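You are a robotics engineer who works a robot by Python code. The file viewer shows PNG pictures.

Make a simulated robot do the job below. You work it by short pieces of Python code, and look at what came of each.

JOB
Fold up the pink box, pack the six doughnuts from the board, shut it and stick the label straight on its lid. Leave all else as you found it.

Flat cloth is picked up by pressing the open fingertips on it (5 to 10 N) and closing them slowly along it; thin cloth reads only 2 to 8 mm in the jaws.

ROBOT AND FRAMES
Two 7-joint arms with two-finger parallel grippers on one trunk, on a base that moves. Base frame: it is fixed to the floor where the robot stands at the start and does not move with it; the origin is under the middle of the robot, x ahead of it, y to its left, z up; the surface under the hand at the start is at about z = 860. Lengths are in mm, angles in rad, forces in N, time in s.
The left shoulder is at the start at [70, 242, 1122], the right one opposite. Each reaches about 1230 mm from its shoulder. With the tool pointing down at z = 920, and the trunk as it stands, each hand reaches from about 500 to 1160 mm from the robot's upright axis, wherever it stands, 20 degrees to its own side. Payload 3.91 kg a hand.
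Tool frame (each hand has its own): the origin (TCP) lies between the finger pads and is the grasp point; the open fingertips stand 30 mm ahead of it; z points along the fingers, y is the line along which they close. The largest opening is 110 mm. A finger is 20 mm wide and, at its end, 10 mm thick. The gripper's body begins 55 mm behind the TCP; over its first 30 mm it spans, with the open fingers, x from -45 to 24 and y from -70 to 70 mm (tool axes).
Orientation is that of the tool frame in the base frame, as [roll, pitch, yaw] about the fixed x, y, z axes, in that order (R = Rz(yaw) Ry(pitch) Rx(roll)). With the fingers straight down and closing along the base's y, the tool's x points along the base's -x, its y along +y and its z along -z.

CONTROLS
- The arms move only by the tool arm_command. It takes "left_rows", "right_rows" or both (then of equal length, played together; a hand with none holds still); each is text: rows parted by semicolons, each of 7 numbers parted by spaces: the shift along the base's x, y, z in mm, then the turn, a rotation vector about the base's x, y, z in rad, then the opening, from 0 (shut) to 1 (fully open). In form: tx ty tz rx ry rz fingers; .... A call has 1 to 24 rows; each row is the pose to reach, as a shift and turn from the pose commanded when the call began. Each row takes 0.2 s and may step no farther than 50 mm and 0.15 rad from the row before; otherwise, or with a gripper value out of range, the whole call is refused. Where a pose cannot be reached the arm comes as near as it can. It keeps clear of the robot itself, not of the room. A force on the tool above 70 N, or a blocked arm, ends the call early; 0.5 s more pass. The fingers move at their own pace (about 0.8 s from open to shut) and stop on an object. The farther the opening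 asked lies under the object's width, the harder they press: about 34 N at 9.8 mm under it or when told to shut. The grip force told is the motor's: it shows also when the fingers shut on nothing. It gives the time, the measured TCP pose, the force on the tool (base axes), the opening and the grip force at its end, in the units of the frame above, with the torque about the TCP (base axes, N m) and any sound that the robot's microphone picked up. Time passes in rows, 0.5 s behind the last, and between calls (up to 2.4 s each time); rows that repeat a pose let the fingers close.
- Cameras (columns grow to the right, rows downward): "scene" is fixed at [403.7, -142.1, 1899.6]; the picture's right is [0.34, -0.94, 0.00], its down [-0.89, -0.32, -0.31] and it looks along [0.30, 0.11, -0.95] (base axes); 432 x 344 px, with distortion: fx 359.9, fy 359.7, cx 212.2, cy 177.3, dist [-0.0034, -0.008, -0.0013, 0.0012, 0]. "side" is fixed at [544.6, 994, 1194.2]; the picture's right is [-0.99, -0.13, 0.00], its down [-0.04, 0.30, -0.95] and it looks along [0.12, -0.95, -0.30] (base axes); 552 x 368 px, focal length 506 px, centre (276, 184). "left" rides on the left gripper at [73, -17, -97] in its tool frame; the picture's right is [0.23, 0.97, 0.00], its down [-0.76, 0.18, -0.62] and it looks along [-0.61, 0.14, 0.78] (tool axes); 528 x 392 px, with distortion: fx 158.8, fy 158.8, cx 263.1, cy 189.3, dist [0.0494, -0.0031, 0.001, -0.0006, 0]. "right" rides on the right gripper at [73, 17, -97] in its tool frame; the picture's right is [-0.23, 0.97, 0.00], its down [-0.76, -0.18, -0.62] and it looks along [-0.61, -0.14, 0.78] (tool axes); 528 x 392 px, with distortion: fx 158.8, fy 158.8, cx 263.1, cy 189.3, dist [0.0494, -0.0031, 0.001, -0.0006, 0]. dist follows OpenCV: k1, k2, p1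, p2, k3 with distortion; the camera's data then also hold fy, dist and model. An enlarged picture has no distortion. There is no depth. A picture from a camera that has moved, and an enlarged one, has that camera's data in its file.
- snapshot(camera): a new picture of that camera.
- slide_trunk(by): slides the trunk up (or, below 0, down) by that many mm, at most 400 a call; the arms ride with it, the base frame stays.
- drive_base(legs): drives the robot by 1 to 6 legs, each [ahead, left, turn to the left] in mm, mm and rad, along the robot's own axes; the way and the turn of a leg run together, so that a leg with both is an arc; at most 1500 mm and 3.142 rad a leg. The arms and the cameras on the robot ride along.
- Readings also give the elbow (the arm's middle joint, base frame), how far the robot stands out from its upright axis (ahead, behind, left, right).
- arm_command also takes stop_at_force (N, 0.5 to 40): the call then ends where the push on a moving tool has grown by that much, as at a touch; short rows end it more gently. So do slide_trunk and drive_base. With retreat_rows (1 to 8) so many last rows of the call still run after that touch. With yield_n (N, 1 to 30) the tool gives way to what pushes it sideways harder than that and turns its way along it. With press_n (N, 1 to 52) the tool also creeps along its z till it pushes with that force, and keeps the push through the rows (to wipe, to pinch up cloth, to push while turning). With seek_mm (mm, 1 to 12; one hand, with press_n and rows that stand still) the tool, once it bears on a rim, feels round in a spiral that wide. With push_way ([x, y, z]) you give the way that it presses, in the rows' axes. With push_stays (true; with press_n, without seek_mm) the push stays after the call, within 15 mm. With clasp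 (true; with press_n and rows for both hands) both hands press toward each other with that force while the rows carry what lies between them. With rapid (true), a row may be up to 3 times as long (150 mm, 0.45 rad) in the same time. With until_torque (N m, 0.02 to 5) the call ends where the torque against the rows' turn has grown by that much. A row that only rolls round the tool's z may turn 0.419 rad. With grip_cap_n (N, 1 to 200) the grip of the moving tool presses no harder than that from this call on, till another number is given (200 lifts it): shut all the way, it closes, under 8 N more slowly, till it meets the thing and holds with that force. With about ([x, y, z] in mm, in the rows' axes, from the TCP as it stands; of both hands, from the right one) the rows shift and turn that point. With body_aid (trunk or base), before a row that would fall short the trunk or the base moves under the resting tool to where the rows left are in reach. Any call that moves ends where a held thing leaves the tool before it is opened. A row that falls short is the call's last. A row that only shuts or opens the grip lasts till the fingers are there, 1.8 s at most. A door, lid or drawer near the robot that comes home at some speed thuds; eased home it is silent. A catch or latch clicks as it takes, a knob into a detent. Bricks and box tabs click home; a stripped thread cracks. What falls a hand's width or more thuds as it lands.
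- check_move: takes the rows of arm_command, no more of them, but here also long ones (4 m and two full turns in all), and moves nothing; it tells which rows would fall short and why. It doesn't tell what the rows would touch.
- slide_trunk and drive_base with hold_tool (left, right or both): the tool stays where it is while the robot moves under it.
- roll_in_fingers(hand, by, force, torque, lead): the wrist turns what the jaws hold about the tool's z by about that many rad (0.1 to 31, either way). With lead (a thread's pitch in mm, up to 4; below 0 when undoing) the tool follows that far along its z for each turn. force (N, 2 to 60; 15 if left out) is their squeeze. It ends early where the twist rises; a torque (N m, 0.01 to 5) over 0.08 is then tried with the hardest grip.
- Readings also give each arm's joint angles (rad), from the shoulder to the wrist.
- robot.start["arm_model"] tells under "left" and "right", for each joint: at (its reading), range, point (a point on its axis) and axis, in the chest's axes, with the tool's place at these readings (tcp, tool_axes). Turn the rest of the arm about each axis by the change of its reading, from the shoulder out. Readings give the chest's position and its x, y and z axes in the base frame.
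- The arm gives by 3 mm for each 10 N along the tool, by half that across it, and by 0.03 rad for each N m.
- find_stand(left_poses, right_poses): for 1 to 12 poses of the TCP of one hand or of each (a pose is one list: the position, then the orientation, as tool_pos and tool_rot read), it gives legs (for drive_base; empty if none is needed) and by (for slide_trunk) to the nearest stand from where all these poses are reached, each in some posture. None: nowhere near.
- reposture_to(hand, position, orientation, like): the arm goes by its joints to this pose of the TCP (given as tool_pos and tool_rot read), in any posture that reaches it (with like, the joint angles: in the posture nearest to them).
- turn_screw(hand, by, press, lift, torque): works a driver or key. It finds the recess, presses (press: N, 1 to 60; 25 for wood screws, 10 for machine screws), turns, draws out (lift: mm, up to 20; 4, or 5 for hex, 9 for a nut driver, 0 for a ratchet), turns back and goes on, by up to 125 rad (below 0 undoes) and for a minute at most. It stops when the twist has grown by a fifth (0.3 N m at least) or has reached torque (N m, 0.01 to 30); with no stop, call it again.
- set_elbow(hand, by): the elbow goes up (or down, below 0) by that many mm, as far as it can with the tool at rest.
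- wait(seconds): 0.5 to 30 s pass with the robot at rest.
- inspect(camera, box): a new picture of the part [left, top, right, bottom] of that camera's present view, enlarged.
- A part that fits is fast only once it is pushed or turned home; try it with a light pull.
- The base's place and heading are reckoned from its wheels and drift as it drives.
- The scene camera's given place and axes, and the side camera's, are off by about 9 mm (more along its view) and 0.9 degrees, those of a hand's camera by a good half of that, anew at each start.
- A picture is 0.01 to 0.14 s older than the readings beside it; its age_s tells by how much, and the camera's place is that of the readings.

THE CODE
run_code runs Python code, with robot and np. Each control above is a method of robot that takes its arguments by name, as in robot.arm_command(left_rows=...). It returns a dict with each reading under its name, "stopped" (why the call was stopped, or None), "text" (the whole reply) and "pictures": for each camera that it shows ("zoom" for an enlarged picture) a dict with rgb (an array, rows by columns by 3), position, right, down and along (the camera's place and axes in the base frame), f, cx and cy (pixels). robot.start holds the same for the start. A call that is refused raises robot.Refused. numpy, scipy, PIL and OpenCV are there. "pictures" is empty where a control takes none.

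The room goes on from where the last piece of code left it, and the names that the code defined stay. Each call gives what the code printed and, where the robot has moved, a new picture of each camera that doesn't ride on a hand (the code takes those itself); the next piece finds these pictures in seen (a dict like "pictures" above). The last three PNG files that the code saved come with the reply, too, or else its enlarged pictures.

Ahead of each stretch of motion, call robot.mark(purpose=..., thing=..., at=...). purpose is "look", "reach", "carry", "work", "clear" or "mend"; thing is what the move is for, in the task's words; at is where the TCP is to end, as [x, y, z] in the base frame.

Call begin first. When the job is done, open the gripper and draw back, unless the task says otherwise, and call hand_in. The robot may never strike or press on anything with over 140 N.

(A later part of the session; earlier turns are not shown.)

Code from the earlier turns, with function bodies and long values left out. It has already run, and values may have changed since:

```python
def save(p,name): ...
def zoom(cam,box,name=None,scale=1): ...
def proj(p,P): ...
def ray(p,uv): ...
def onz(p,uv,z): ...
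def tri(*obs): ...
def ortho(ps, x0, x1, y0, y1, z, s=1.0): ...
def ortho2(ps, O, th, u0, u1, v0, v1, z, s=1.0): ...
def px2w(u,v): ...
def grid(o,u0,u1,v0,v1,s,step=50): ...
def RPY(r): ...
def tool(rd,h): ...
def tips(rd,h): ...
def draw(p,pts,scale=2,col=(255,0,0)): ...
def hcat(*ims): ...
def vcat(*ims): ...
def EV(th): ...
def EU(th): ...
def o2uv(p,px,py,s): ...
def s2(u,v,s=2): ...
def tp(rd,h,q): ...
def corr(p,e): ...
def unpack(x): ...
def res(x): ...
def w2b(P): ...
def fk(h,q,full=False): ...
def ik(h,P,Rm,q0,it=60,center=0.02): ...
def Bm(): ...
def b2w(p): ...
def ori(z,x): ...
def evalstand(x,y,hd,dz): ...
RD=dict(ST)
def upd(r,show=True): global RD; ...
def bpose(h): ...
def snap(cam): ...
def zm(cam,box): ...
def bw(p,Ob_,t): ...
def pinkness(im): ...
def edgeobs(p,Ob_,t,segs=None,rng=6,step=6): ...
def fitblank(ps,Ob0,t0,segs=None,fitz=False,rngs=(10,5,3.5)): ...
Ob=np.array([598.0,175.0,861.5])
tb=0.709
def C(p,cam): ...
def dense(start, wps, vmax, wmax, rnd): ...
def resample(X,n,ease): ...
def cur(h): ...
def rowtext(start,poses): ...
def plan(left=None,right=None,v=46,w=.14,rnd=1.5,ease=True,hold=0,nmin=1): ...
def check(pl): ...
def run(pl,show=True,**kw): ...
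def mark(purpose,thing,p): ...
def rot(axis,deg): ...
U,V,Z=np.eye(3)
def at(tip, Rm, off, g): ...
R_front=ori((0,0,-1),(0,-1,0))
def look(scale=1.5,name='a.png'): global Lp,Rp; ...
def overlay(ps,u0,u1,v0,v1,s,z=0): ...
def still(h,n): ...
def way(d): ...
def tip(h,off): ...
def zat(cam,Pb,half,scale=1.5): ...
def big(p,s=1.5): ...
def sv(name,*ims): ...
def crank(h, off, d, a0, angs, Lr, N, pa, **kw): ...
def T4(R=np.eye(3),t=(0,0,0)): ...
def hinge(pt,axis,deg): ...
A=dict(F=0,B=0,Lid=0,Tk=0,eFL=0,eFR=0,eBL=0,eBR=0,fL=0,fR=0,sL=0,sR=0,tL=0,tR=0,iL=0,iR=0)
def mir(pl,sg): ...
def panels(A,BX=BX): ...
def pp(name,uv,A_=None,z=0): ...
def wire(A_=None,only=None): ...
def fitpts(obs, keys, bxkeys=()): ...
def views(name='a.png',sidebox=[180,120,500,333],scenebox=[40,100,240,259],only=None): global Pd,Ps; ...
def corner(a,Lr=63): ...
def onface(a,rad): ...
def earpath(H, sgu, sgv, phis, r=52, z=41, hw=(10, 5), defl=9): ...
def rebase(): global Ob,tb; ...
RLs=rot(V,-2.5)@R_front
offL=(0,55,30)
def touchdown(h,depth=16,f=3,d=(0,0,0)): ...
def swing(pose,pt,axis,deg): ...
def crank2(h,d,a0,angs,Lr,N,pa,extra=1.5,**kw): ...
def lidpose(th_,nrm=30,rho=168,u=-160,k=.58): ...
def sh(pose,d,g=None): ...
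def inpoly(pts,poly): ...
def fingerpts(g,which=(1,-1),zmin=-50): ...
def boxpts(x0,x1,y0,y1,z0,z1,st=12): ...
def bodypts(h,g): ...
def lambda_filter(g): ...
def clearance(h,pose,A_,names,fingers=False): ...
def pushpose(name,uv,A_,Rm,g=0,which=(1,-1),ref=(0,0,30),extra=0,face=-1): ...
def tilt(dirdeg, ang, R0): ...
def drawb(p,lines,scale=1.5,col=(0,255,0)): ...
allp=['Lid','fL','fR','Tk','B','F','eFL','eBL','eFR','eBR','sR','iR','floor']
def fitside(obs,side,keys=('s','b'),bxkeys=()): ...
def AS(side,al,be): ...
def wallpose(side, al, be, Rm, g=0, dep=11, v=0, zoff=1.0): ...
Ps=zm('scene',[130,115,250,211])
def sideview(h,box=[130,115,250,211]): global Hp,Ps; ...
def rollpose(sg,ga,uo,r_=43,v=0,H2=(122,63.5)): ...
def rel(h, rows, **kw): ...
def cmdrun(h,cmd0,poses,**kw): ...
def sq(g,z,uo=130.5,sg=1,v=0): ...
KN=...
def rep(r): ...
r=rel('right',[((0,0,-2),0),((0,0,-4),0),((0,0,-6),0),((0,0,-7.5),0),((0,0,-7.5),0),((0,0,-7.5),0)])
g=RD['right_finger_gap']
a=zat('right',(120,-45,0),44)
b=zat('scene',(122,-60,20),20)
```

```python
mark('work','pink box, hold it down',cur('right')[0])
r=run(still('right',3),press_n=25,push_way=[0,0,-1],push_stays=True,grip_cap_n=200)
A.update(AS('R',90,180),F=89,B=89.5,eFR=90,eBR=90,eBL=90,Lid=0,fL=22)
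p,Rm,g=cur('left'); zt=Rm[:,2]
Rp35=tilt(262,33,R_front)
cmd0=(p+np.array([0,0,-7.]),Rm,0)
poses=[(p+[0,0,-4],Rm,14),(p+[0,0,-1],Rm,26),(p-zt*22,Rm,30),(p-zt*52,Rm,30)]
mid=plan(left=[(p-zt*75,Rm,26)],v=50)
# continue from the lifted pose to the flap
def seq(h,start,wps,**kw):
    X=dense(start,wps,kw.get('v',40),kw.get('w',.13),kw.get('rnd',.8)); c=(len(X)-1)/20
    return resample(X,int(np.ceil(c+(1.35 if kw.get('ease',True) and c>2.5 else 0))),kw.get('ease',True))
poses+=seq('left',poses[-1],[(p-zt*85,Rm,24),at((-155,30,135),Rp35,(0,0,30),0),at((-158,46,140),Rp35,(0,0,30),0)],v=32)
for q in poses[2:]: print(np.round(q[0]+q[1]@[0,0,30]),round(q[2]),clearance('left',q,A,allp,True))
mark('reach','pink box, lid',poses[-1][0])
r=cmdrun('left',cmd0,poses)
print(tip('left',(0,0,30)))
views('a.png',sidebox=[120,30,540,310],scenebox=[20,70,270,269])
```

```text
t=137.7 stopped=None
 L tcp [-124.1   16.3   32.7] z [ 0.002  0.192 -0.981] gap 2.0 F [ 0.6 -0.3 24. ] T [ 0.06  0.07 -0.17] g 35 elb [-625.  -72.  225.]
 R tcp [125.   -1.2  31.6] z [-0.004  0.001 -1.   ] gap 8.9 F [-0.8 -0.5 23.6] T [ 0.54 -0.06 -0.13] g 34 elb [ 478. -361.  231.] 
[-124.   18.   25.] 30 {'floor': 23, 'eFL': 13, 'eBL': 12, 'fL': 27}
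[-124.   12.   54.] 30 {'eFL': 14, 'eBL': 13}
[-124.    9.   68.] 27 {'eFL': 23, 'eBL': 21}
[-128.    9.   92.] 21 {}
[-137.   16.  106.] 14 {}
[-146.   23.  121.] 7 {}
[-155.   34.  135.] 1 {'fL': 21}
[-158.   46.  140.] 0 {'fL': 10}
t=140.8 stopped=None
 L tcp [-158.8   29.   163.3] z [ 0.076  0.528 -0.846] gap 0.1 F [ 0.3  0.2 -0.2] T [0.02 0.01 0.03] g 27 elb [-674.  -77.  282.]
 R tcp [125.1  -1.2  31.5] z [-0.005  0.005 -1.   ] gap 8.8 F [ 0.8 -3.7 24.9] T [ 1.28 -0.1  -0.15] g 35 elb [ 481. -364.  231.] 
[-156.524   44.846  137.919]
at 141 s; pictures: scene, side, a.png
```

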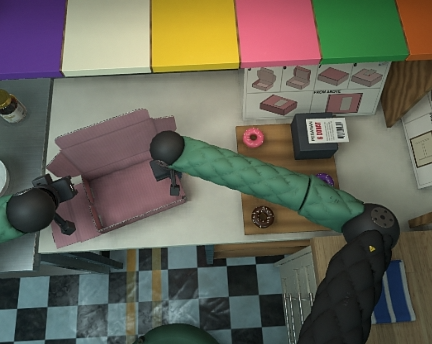

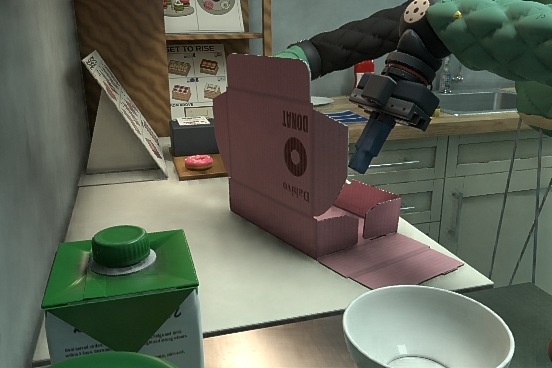

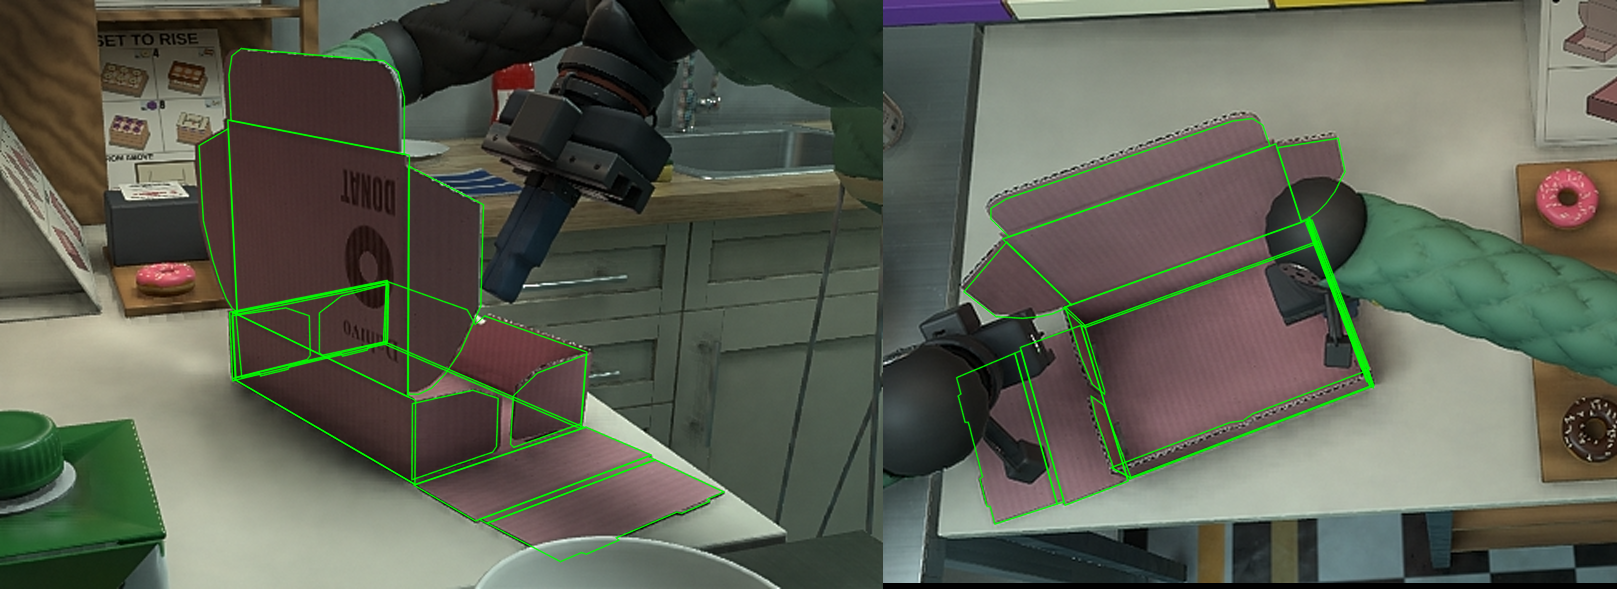

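```python
wp=[at((-158,70,143),Rp35,(0,0,30),0),at((-160,105,141),Rp35,(0,0,30),0),at((-161,140,126),Rp35,(0,0,30),0)]
mark('work','pink box, lid',wp[-1][0])
r=run(plan(left=wp,v=18,rnd=.6,hold=1))
print(tip('left',(0,0,30)))
A.update(Lid=-35,fL=0)
views('a.png',sidebox=[60,30,480,310],scenebox=[20,70,270,269])
```

```text
t=142.6 stopped=None
 L tcp [-166.6  124.   151.1] z [ 0.082  0.536 -0.84 ] gap 0.1 F [ 1.1 -4.1  1. ] T [-0.04 -0.04 -0.07] g 27 elb [-678.  -76.  284.]
 R tcp [125.1   0.2  31. ] z [-0.004  0.009 -1.   ] gap 8.9 F [-1.   0.2 25.8] T [-1.34  0.22 -0.09] g 34 elb [ 482. -361.  232.] 
[-164.12   140.065  125.896]
at 143 s; pictures: scene, side, a.png
```

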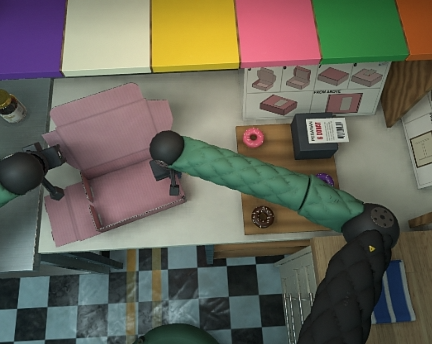

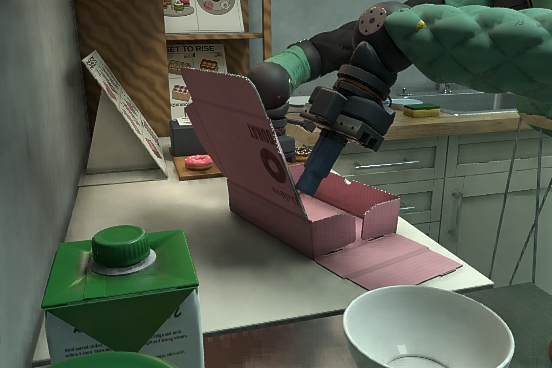

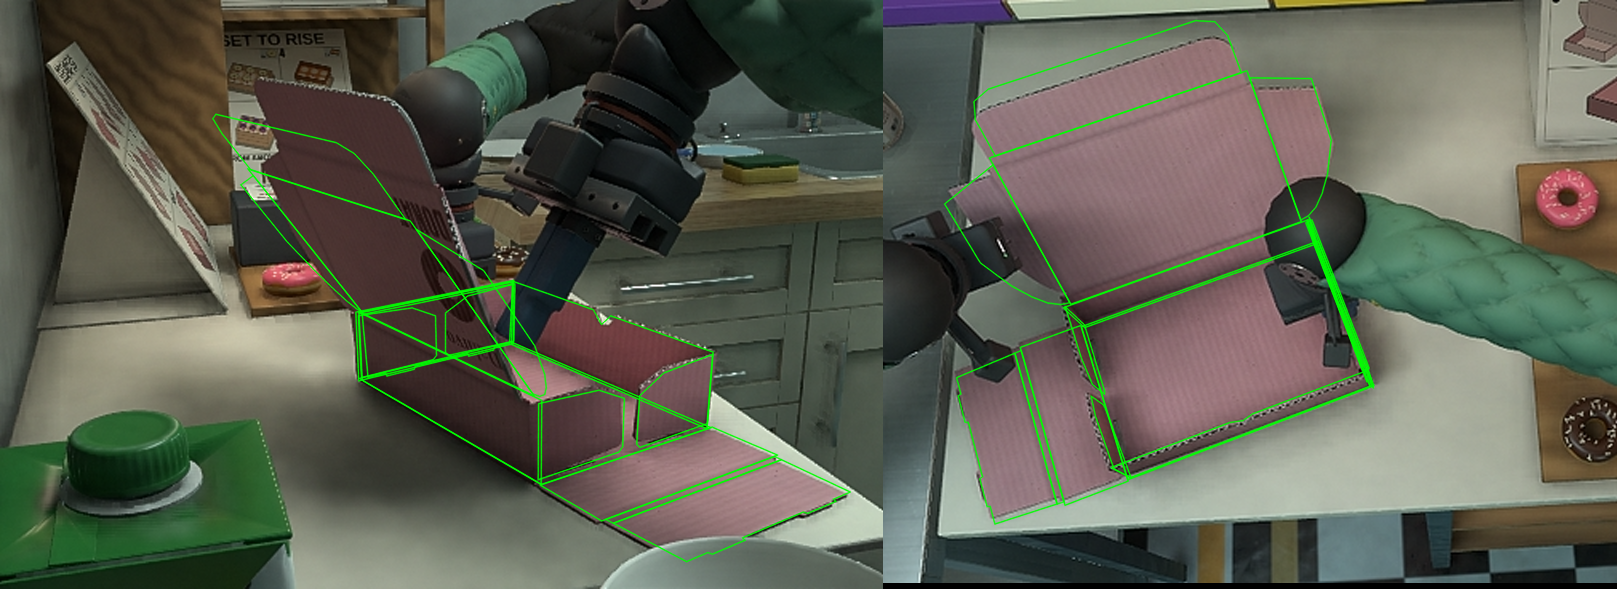

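```python
wp=[at((-152,104,142),Rp35,(0,0,30),0),at((-112,95,158),Rp35,(0,0,30),0),at((-100,122,152),Rp35,(0,0,30),0),at((-100,146,139),Rp35,(0,0,30),0),at((-100,163,121),Rp35,(0,0,30),0)]
mark('work','pink box, lid',wp[-1][0])
r=run(plan(left=wp,v=20,rnd=.8,hold=1))
print(tip('left',(0,0,30)))
A.update(Lid=-58,fL=0)
views('a.png',sidebox=[60,30,480,310],scenebox=[20,70,270,269])
```

```text
t=145.1 stopped=None
 L tcp [-100.1  147.4  146.3] z [ 0.073  0.546 -0.834] gap 0.1 F [ 0.4 -1.3  3. ] T [ 0.06 -0.01 -0.03] g 26 elb [-609.  -47.  278.]
 R tcp [125.6  -0.   31.5] z [-0.004  0.009 -1.   ] gap 8.9 F [-0.4  3.2 26. ] T [-0.77  0.18 -0.24] g 34 elb [ 480. -365.  231.] 
[-97.955 163.808 121.27 ]
at 145 s; pictures: scene, side, a.png
```

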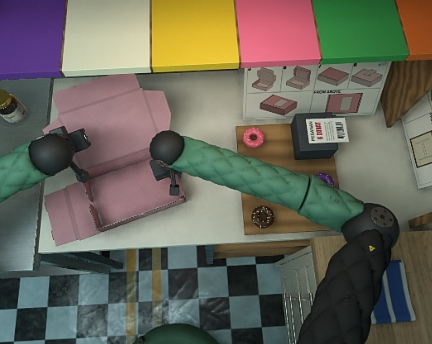

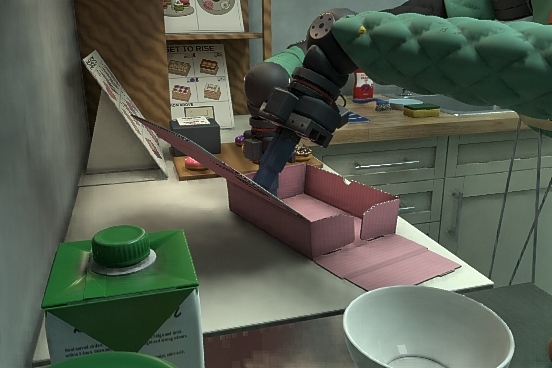

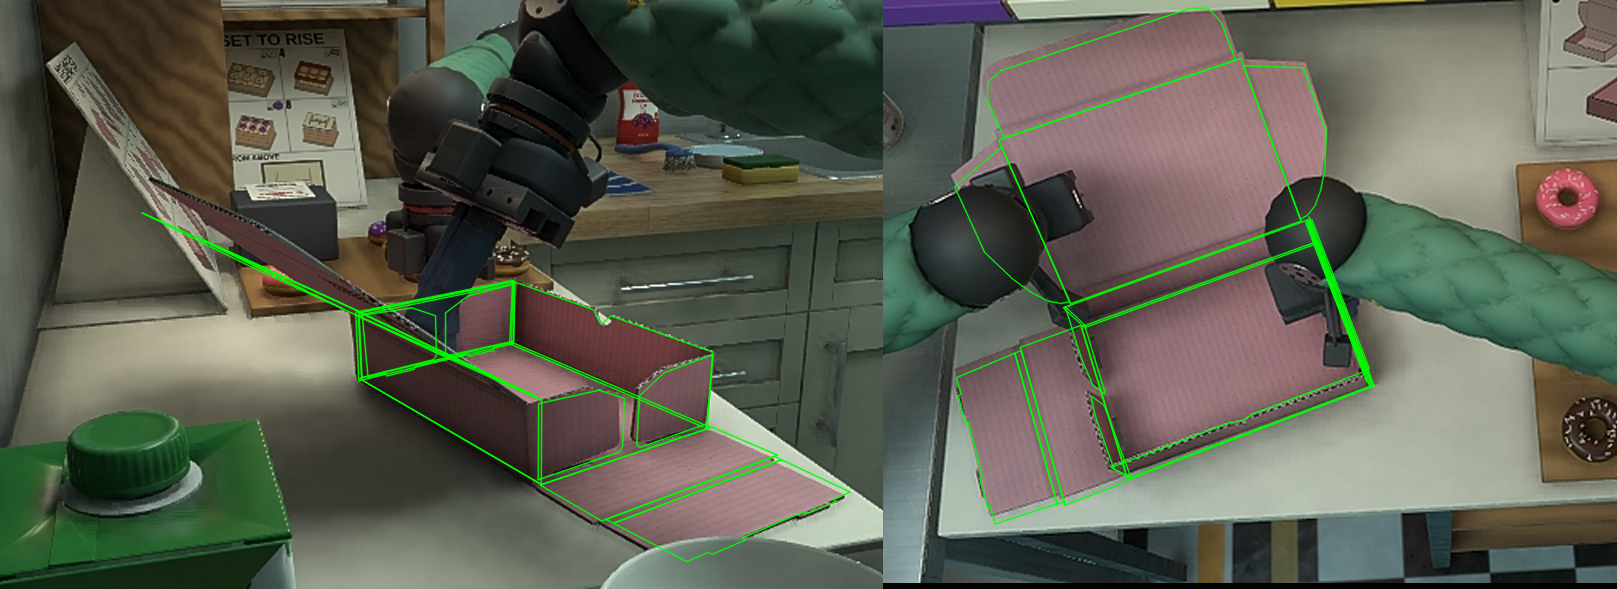

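```python
pre=at((-265,3,6),RLs,offL,110)
wp=[at((-100,173,104),Rp35,(0,0,30),0),at((-100,173,104),Rp35,(0,0,30),0),at((-104,135,142),Rp35,(0,0,30),0),at((-130,75,150),tilt(262,22,R_front),(0,0,30),10),((-212,12,125),tilt(262,6,R_front),80),(pre[0]+[0,0,25],RLs,110),pre]
pl=plan(left=[wp[0]],v=10); pl['left']+=seq('left',wp[1],wp[2:],v=36,rnd=1)
check(pl)
A.update(Lid=-30)
for q in pl['left'][5:]: print(np.round(q[0]+q[1]@[0,0,30]),round(q[2]),clearance('left',q,A,allp,True))
mark('reach','pink box, left side wall',pre[0])
r=run(pl)
print(tip('left',offL))
views('a.png',sidebox=[60,30,480,310],scenebox=[20,70,270,269])
Lp=snap('left'); sv('b.png',drawb(Lp,wire(),1.5),big(Lp))
```

```text
13 rows: every row is in reach
[-130.   79.  147.] 11 {}
[-152.   59.  135.] 29 {}
[-176.   41.  118.] 50 {}
[-201.   23.  102.] 71 {}
[-211.   12.   77.] 89 {}
[-210.    5.   45.] 104 {'eFL': 18, 'eBL': 21}
[-210.    3.   20.] 110 {'floor': 28, 'eFL': 9, 'eBL': 13}
[-210.    3.    8.] 110 {'floor': 20, 'eFL': 9, 'eBL': 13}
t=148.1 stopped=None
 L tcp [-214.4    1.4   33.8] z [ 0.041 -0.001 -0.999] gap 110.2 F [-0.5  0.7 -0.7] T [-0.02  0.02  0.  ] g 0 elb [-712. -117.  234.]
 R tcp [126.1   0.1  31.5] z [-0.004  0.01  -1.   ] gap 8.8 F [ 3.1  1.4 26.6] T [-0.9   0.07 -0.09] g 34 elb [ 478. -362.  234.] 
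[-268.177    1.252    1.593]
at 148 s; pictures: scene, side, a.png, b.png
```

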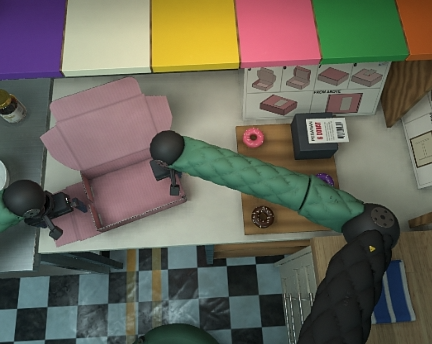

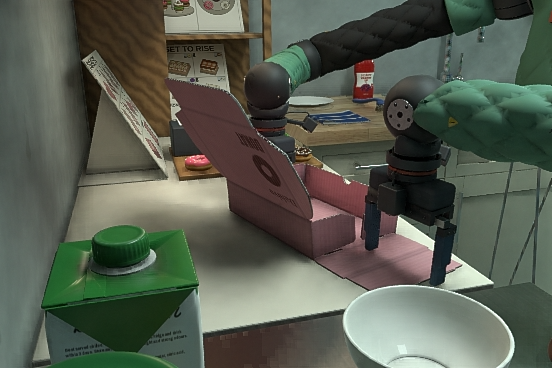

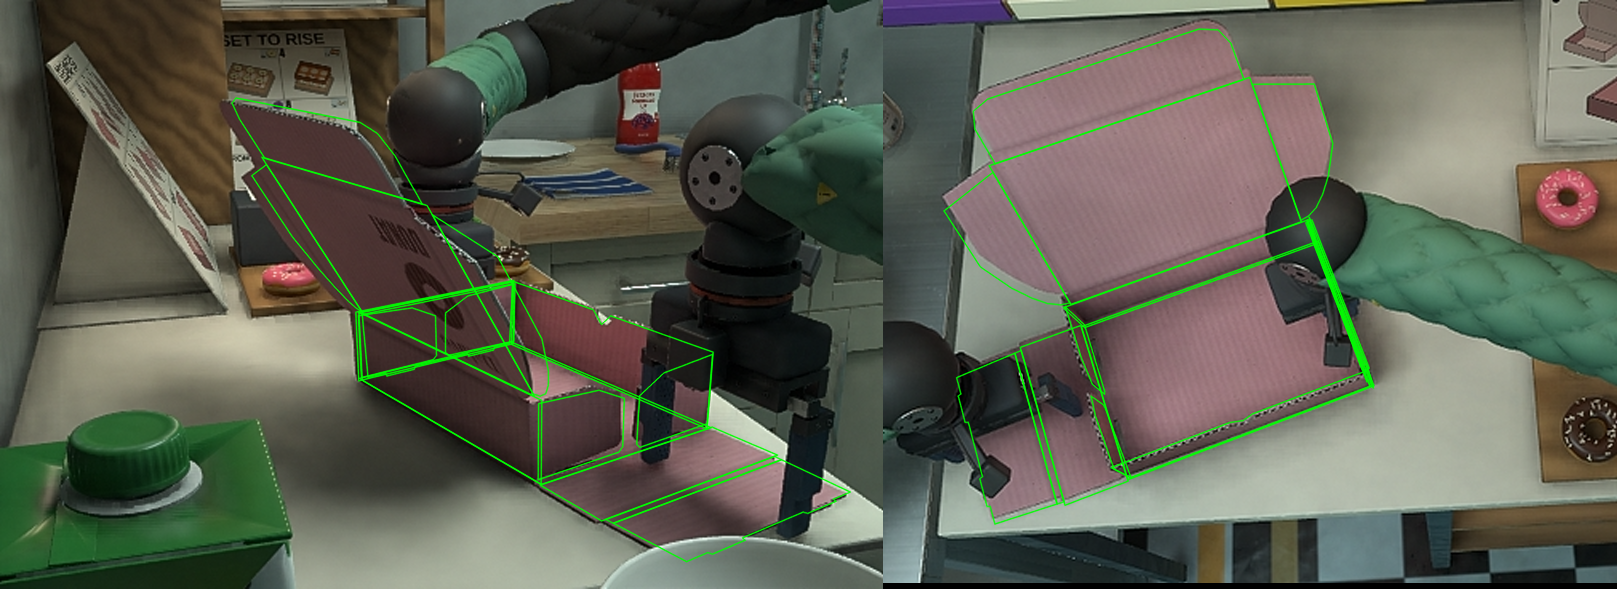

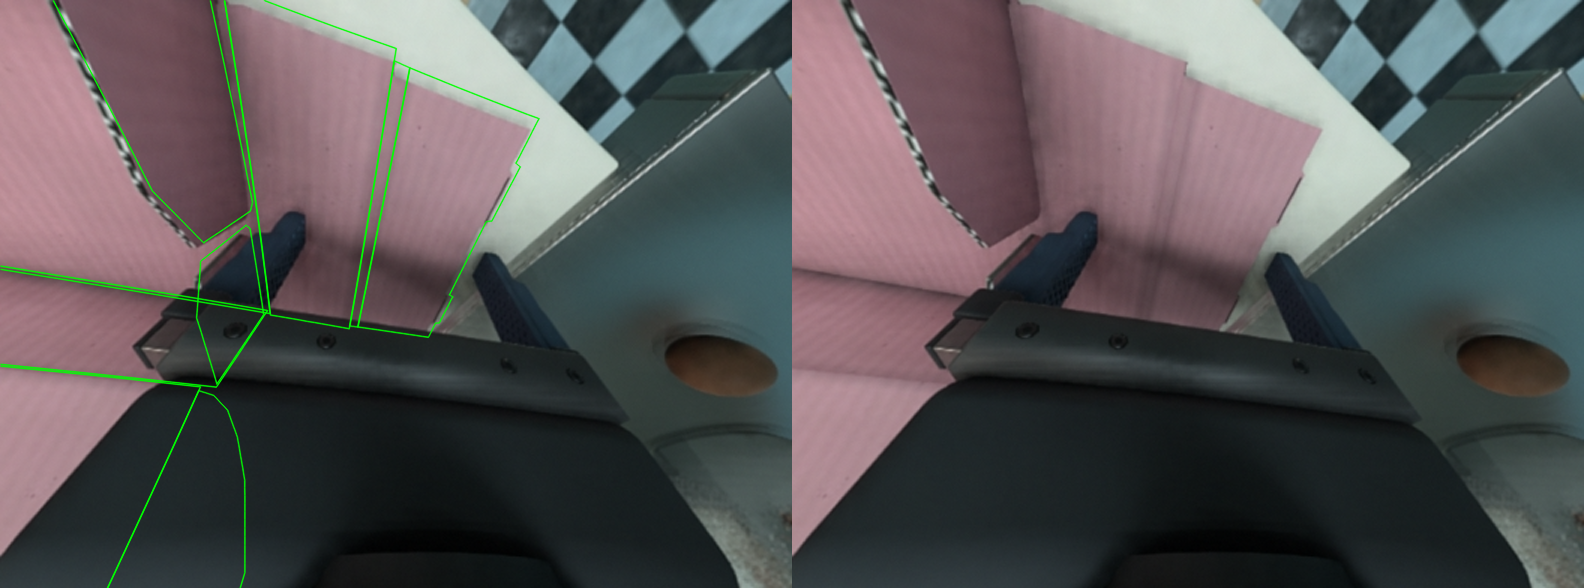

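```python
A.update(Lid=-32,fL=-14,eFL=88,eBL=89)
fitside([(Lp,(529,129),1.5,'iL',(-258.6,-78.1)),(Lp,(394,63),1.5,'sL',(-191.3,-85.5)),(Ps,(995-883,518),1.7,'iL',(-258.6,-78.1)),(Ps,(1371-883,384),1.7,'floor',(128,-84)),(Pd,(845,491),1.6,'iL',(-258.6,-78.1)),(Pd,(355,378),1.6,'floor',(128,85.5)),(Pd,(535,485),1.6,'floor',(-128,85.5))],'L',(),('du','dv','yaw'))
rebase()
p,Rm,g=cur('left'); t=tip('left',offL); print(t,Rm[:,0])
mark('reach','pink box, left side wall',p+[3,0,-3])
Rq=RLs; n=3
r=run({'left':[(at(t+[min(1,k/2)*(-263.5-t[0]),min(1,k/2)*(0-t[1]),-2.5*k],Rq,offL,110)) for k in range(1,5)]},stop_at_force=3)
print(tip('left',offL),tip('left',(0,-55,30)))
p,Rm,g=cur('left'); gapu=-257-tip('left',offL)[0]
mark('work','pink box, left side wall',p+[gapu+20,0,50])
r=run({'left':[(p+np.array([gapu*d,0,-.6]),Rm,g) for d in (.4,.8,1,1,1,1)]},press_n=10,push_way=way((1,0,0)))
t=tip('left',offL); print(t); T_0=t.copy()
if (Bm().T@np.array(RD['left_force']))[0]<-6:
    r=crank2('left',U,0,(3,7,12,18),63,10,5,extra=1)
    t=tip('left',offL); print(t,t-T_0)
    if (Bm().T@np.array(RD['left_force']))[0]<-4:
        r=crank2('left',U,19,(24,30,36,42,48,54),63,8,25,extra=1.2)
        t=tip('left',offL); print(t,t-T_0)
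A.update(AS('L',0,54))
views('a.png',sidebox=[260,140,520,313],scenebox=[20,150,150,253])
```

```text
{'du': np.float64(1.0), 'dv': np.float64(2.8), 'yaw': np.float64(-0.4)} [ 1.4  0.8 -1.1 -0.6 -0.8  0.5  1.3 -0.4 -0.1  1.3 -0.3  0.1 -0.7  0. ]
[-269.179   -3.415    1.593] [ 0.009 -1.     0.001]
t=149.4 stopped=stopped in row 4 (left hand): the force on the tool changed by as much as was asked; the commanded pose now lies on the row's line, as far along as the tool got
 L tcp [-210.3    1.8   30. ] z [ 0.04  -0.004 -0.999] gap 110.2 F [0.4 0.8 0.1] T [0. 0. 0.] g 0 elb [-705. -120.  236.]
 R tcp [125.   -1.9  31.5] z [-0.004  0.011 -1.   ] gap 8.8 F [ 3.5  0.1 27.9] T [-1.62  0.14 -0.03] g 34 elb [ 480. -361.  234.] 
[-264.118    1.677   -2.153] [-154.204    1.737    2.201]
t=150.7 stopped=None
 L tcp [-204.9    4.4   29.6] z [ 0.027 -0.004 -1.   ] gap 110.2 F [-12.3  -0.2   1.8] T [0.02 0.49 0.03] g 0 elb [-697. -120.  233.]
 R tcp [125.2  -1.8  31.5] z [-0.004  0.011 -1.   ] gap 8.8 F [ 5.9 -1.2 24.8] T [-1.46  0.14  0.02] g 34 elb [ 480. -361.  234.] 
[-259.089    4.155   -1.852]
t=152.0 stopped=None
 L tcp [-201.9    2.1   50.5] z [ 0.026 -0.002 -1.   ] gap 110.2 F [-11.9  -0.3   0.8] T [-0.05  0.47  0.01] g 0 elb [-696. -112.  240.]
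 R tcp [125.9  -0.5  31.6] z [-0.003  0.011 -1.   ] gap 8.8 F [ 5.6 -0.6 24.3] T [ 0.56  0.12 -0.24] g 34 elb [ 483. -362.  233.] 
[-256.15     1.828   19.102] [ 2.939 -2.326 20.954]
t=153.6 stopped=None
 L tcp [-178.4    1.6   80.2] z [ 0.039 -0.004 -0.999] gap 110.2 F [ 0.   0.  -0.5] T [ 0.03  0.   -0.01] g 0 elb [-679. -103.  246.]
 R tcp [126.2  -0.4  31.6] z [-0.005  0.009 -1.   ] gap 8.8 F [ 1.  -0.6 24.5] T [ 1.15 -0.1  -0.24] g 34 elb [ 479. -362.  233.] 
[-232.185    1.547   48.101] [26.904 -2.608 49.952]
at 154 s; pictures: scene, side, a.png
```

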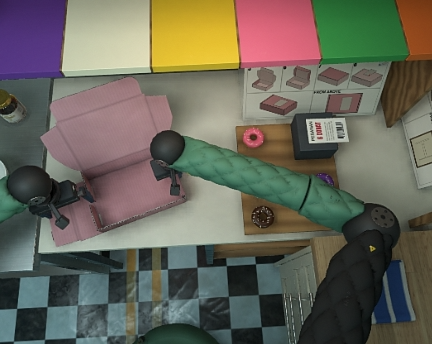

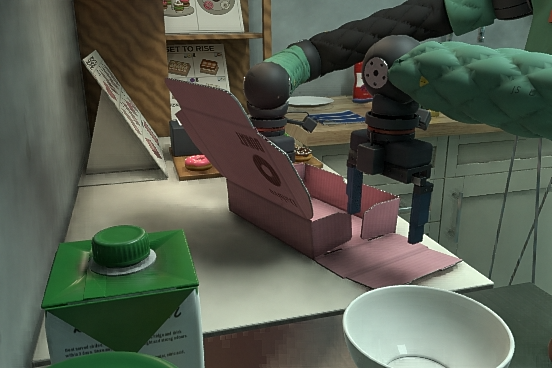

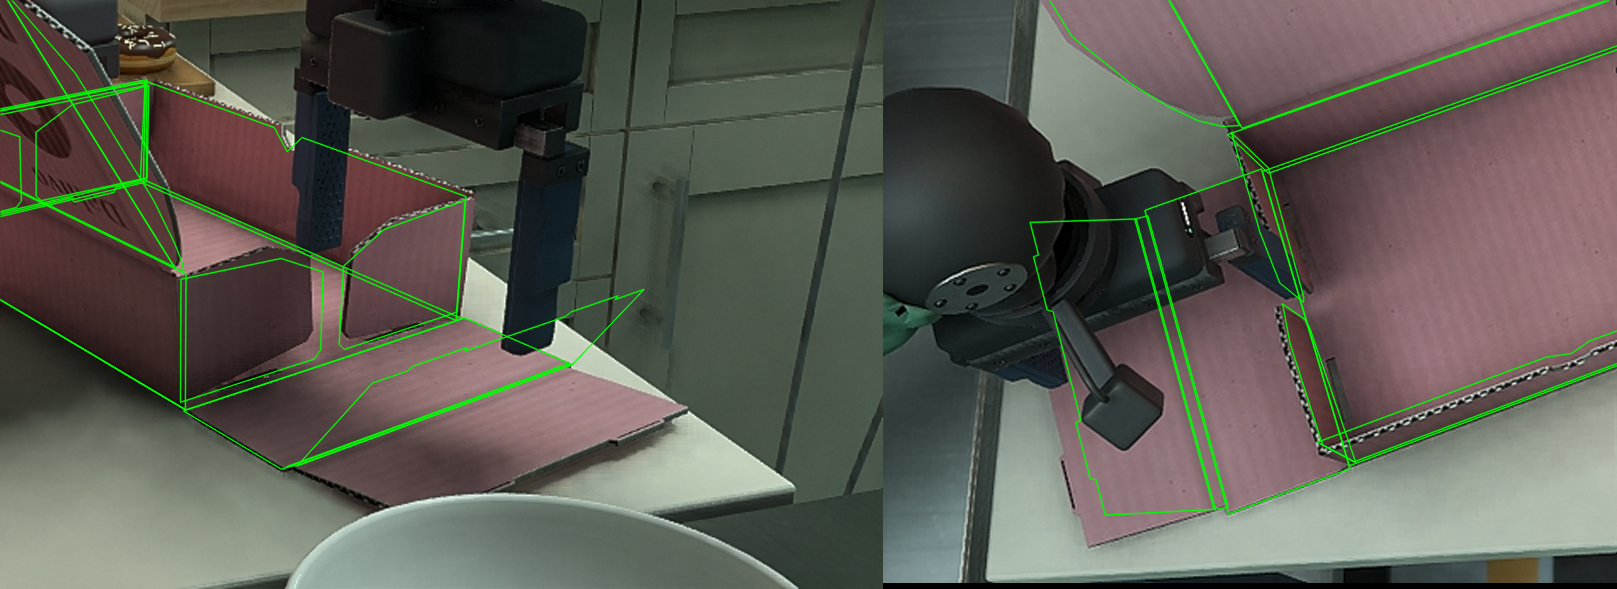

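```python
A.update(AS('L',0,8))
Lp=snap('left')
fitside([(Pd,(687,406),1.6,'iL',(-258.6,-78.1)),(Ps,(1088-883,547),1.7,'iL',(-258.6,-78.1)),(Ps,(1229-883,513),1.7,'sL',(-191.3,-85.5)),(Pd,(282,468),1.6,'sL',(-191.3,85.5)),(Pd,(570,362),1.6,'sL',(-191.3,-85.5))],'L',('b',),('du','dv'))
a=zm('side',[400,225,480,278]); sv('a.png',drawb(a,wire(),1.5),big(a))
```

```text
{'b': np.float64(6.9), 'du': np.float64(0.1), 'dv': np.float64(-0.5)} [-0.3 -0.1  0.3  0.1 -0.4  0.8 -0.1  0.2 -0.2  0.5]
at 154 s; pictures: a.png
```

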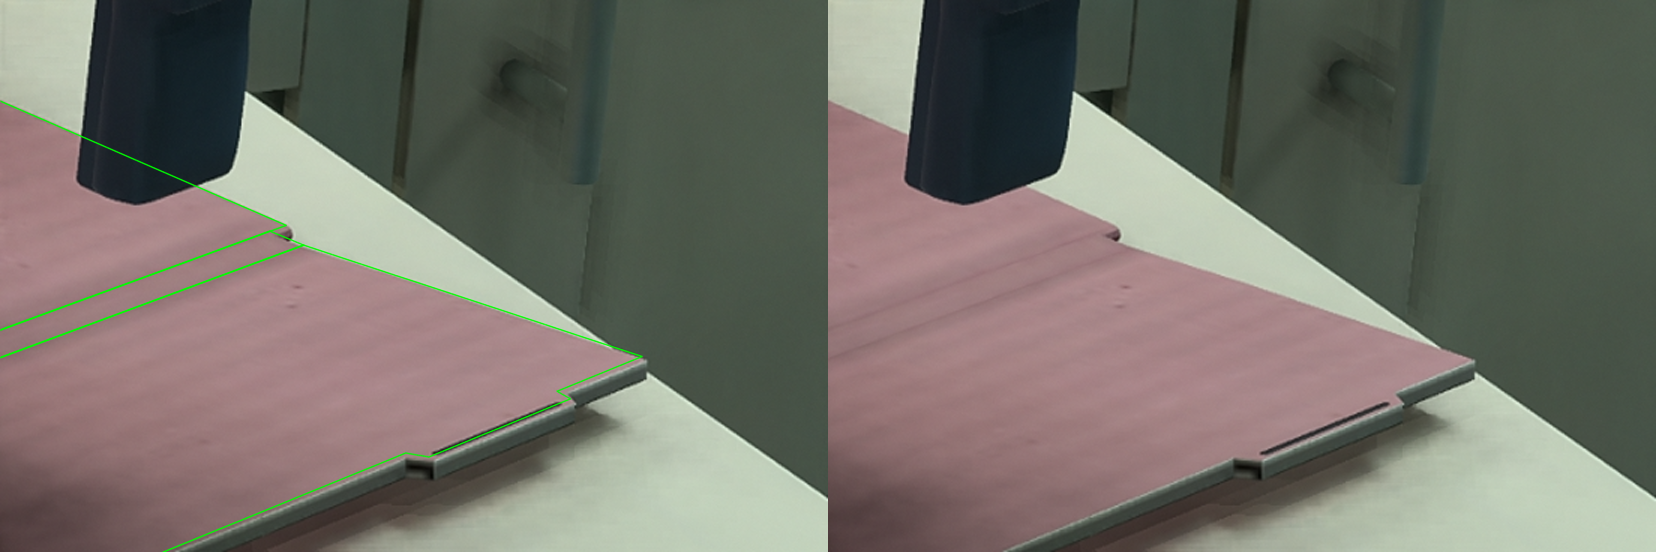

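```python
p,Rm,g=cur('left')
Lt2=rot(V,-2)@R_front
wp=[(p+[-22,0,6],Rm,100),((-250,0,75),Lt2,40),at((-275,0,28),Lt2,(0,0,30),0),at((-274,0,4),Lt2,(0,0,30),0)]
mark('reach','pink box, left side wall',wp[-1][0])
r=run(plan(left=wp,v=26,rnd=.8))
print(tip('left',(0,0,30)))
r=touchdown('left',12,2.5)
p,Rm,g=cur('left'); gapu=-257.7-tip('left',(0,-10,22))[0]; print(tip('left',(0,-10,30)),gapu)
mark('work','pink box, left side wall',p+[18,0,33])
r=run({'left':[(p+np.array([gapu*d,0,-.3]),Rm,g) for d in (.5,1,1,1,1)]},press_n=8,push_way=way((1,0,0)))
t=tip('left',(0,-10,30)); print(t); T_0=t.copy()
a=zm('side',[380,205,490,278]); im1=big(a)
if (Bm().T@np.array(RD['left_force']))[0]<-4:
    r=crank2('left',U,7,(10,15,21,28,35,41),64,8,15,extra=1.5)
t=tip('left',(0,-10,30)); print(t,t-T_0)
A.update(AS('L',0,41))
a=zm('side',[380,205,490,278]); sv('a.png',im1,drawb(a,wire(),1.5))
```

```text
t=155.8 stopped=None
 L tcp [-275.3    0.5   33.3] z [ 0.037  0.003 -0.999] gap 0.1 F [-0.2  0.4 -0.2] T [-0.01  0.01  0.01] g 25 elb [-760. -156.  251.]
 R tcp [126.   -0.5  31.6] z [-0.005  0.009 -1.   ] gap 8.8 F [ 5.5  2.  25.9] T [-1.41  0.15  0.06] g 34 elb [ 479. -362.  233.] 
[-274.206    0.626    3.32 ]
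t=157.0 stopped=stopped in row 4 (left hand): the force on the tool changed by as much as was asked; the commanded pose now lies on the row's line, as far along as the tool got
 L tcp [-275.4    1.8   28.4] z [ 0.037  0.003 -0.999] gap 0.1 F [-0.   0.4  0.6] T [-0.02 -0.01  0.01] g 25 elb [-760. -159.  245.]
 R tcp [125.9  -0.5  31.6] z [-0.005  0.009 -1.   ] gap 8.8 F [ 4.1 -1.7 24.3] T [ 0.84  0.11 -0.19] g 34 elb [ 479. -362.  233.] 
[-264.29     1.869   -1.214] 6.883116687100312
t=158.2 stopped=None
 L tcp [-267.1    1.    29. ] z [ 0.034  0.003 -0.999] gap 0.1 F [-5.6  0.2  1.3] T [-0.04  0.15 -0.05] g 25 elb [-753. -152.  246.]
 R tcp [125.9  -0.5  31.6] z [-0.003  0.009 -1.   ] gap 8.8 F [ 6.2 -1.5 25. ] T [ 0.83  0.11 -0.16] g 34 elb [ 479. -362.  233.] 
[-256.115    1.144   -0.647]
t=159.9 stopped=None
 L tcp [-253.5   -0.3   62.5] z [ 0.032  0.003 -0.999] gap 0.1 F [-7.7 -1.2  2.8] T [-0.02  0.14  0.04] g 25 elb [-741. -142.  253.]
 R tcp [125.9  -0.5  31.6] z [-0.003  0.011 -1.   ] gap 8.8 F [ 6.5 -2.3 24.3] T [ 1.21  0.07 -0.17] g 34 elb [ 479. -362.  233.] 
[-242.559   -0.251   32.831] [13.555 -1.395 33.478]
at 160 s; pictures: scene, side, a.png
```

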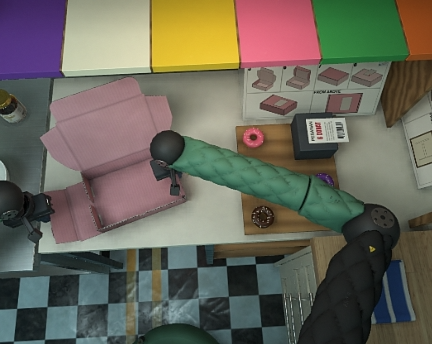

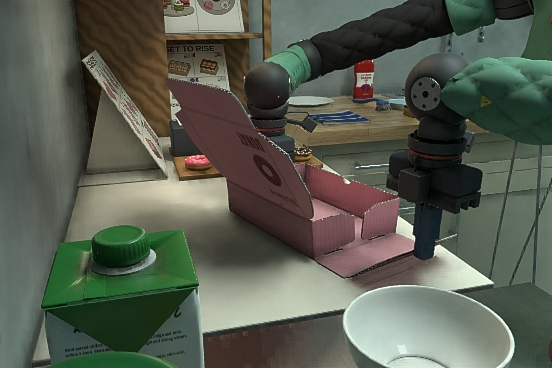

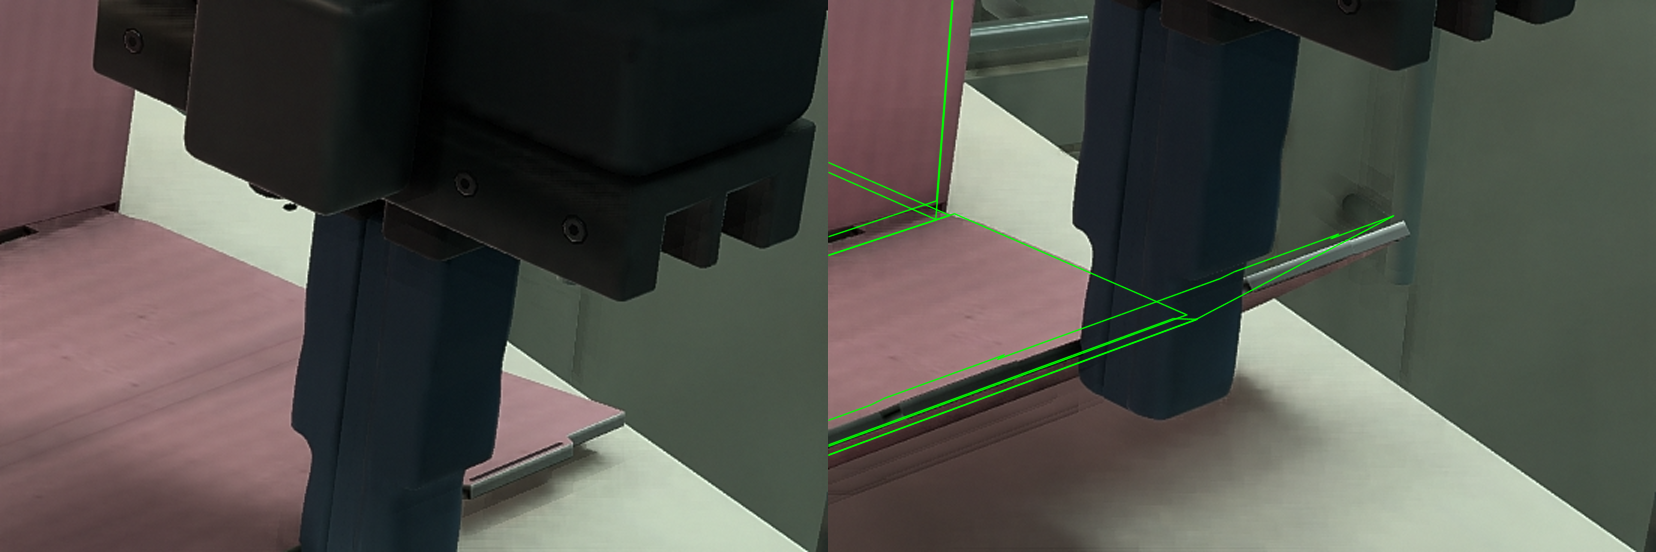

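```python
wp=[]
for al,be,tl in((3,46,2),(10,48,2),(22,47,2),(36,44,1),(50,41,0),(64,38,0),(76,37,0)):
    wp.append(wallpose('L',al,be,rot(V,-tl)@R_front,dep=9 if al<5 else 11,v=0))
pl=plan(left=wp,v=16,rnd=.5)
mark('work','pink box, left side wall',pl['left'][-1][0])
r=run(pl)
print(tip('left',(0,-10,30)))
A.update(AS('L',70,50))
views('a.png',sidebox=[260,100,500,260],scenebox=[20,130,160,241]); Lp=snap('left')
sv('b.png',big(Pd,1.6),drawb(Lp,wire(),1.5))
```

```text
t=162.4 stopped=None
 L tcp [-130.4    0.8  143.1] z [ 0.007  0.001 -1.   ] gap 0.1 F [-0.2  0.8  1.6] T [0.02 0.01 0.  ] g 25 elb [-627.  -66.  260.]
 R tcp [126.1  -0.4  31.6] z [-0.005  0.009 -1.   ] gap 8.8 F [ 1.9 -1.7 24.3] T [ 1.24  0.03 -0.19] g 34 elb [ 479. -362.  233.] 
[-120.25     0.875  113.167]
at 162 s; pictures: scene, side, a.png, b.png
```

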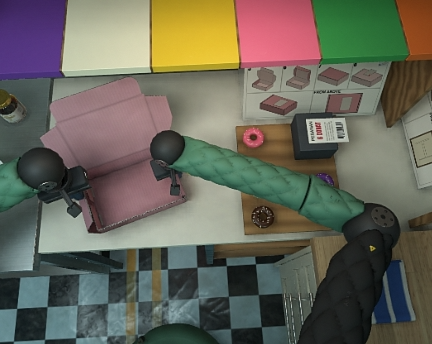

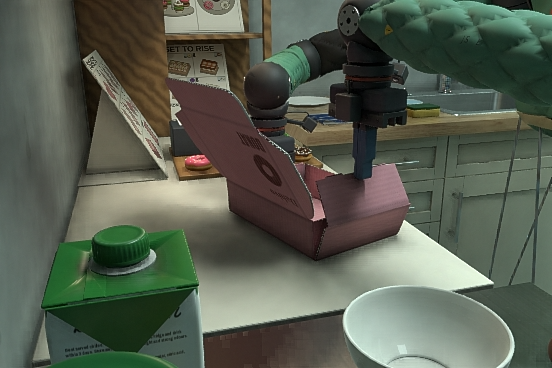

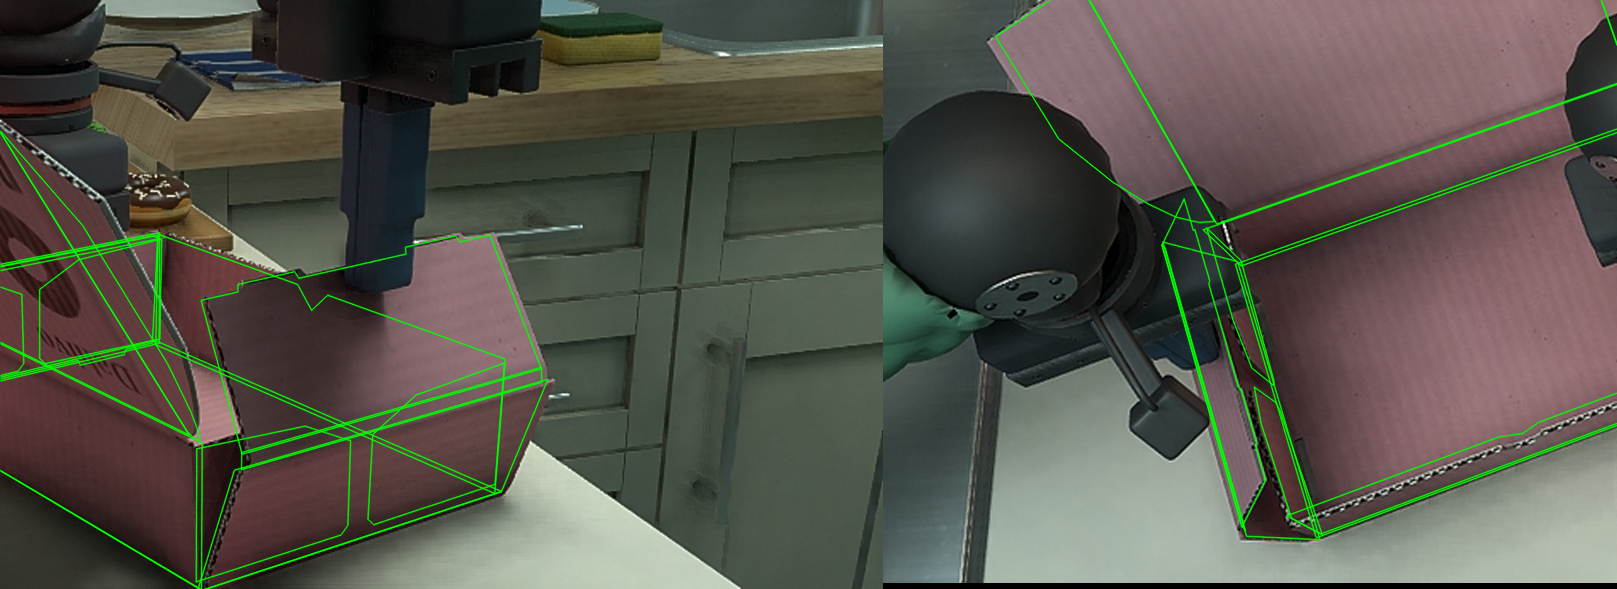

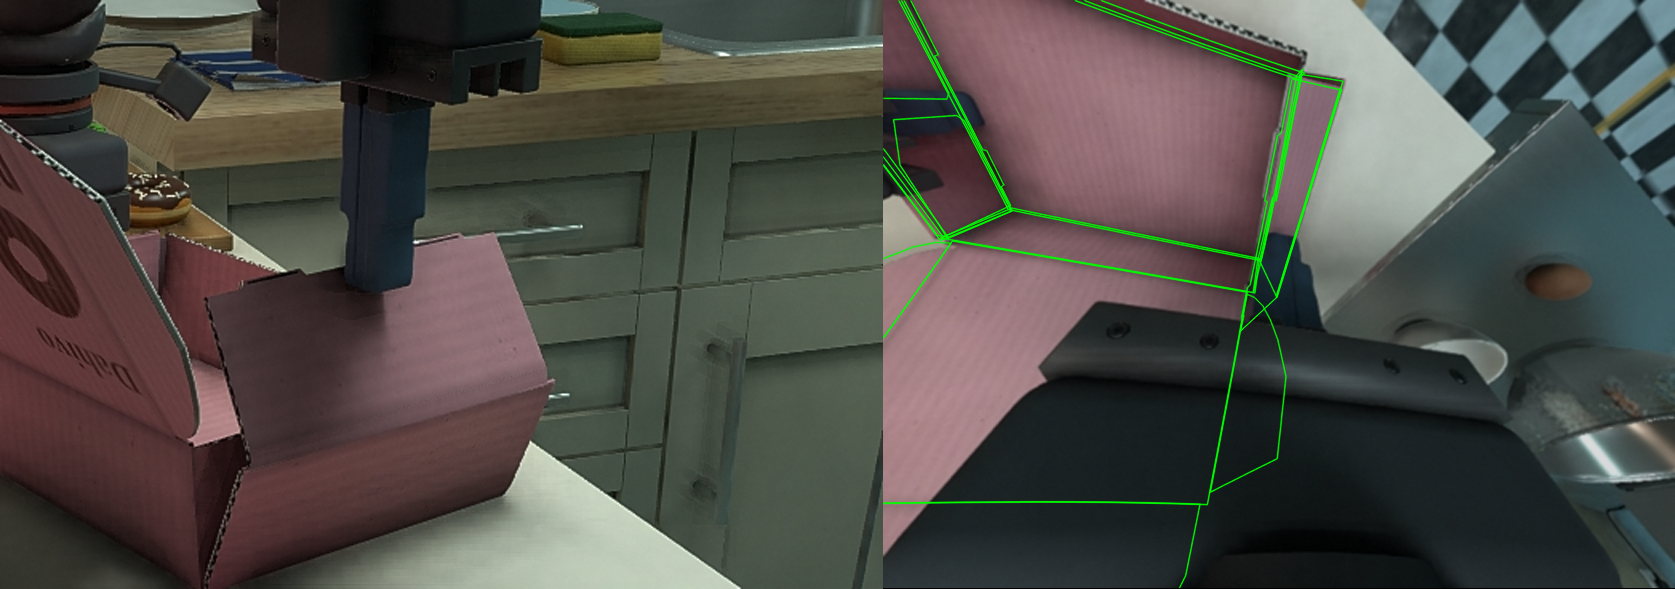

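```python
import inspect as _i
print(cur('left'),cur('right'))
print(Ob,tb,A)
```

```text
(array([-130.448,    0.842,  143.1  ]), array([[ 0.   , -1.   ,  0.007],
       [-1.   , -0.   ,  0.001],
       [-0.001, -0.007, -1.   ]]), np.float64(1.721151065936753e-29)) (array([126.084,  -0.444,  31.6  ]), array([[ 0.004, -1.   , -0.005],
       [-1.   , -0.004,  0.009],
       [-0.009,  0.005, -1.   ]]), 0)
[594.397 174.734 861.5  ] 0.7242063160067728 {'F': 89, 'B': 89.5, 'Lid': -32, 'Tk': 0, 'eFL': 88, 'eFR': 90, 'eBL': 89, 'eBR': 90, 'fL': -14, 'fR': 0, 'sL': 70, 'sR': 90, 'tL': 25.0, 'tR': 90.0, 'iL': 25.0, 'iR': 90.0}
at 162 s; pictures: none, as the robot has not moved
```

```python
views()
```

```text
at 162 s; pictures: a.png
```

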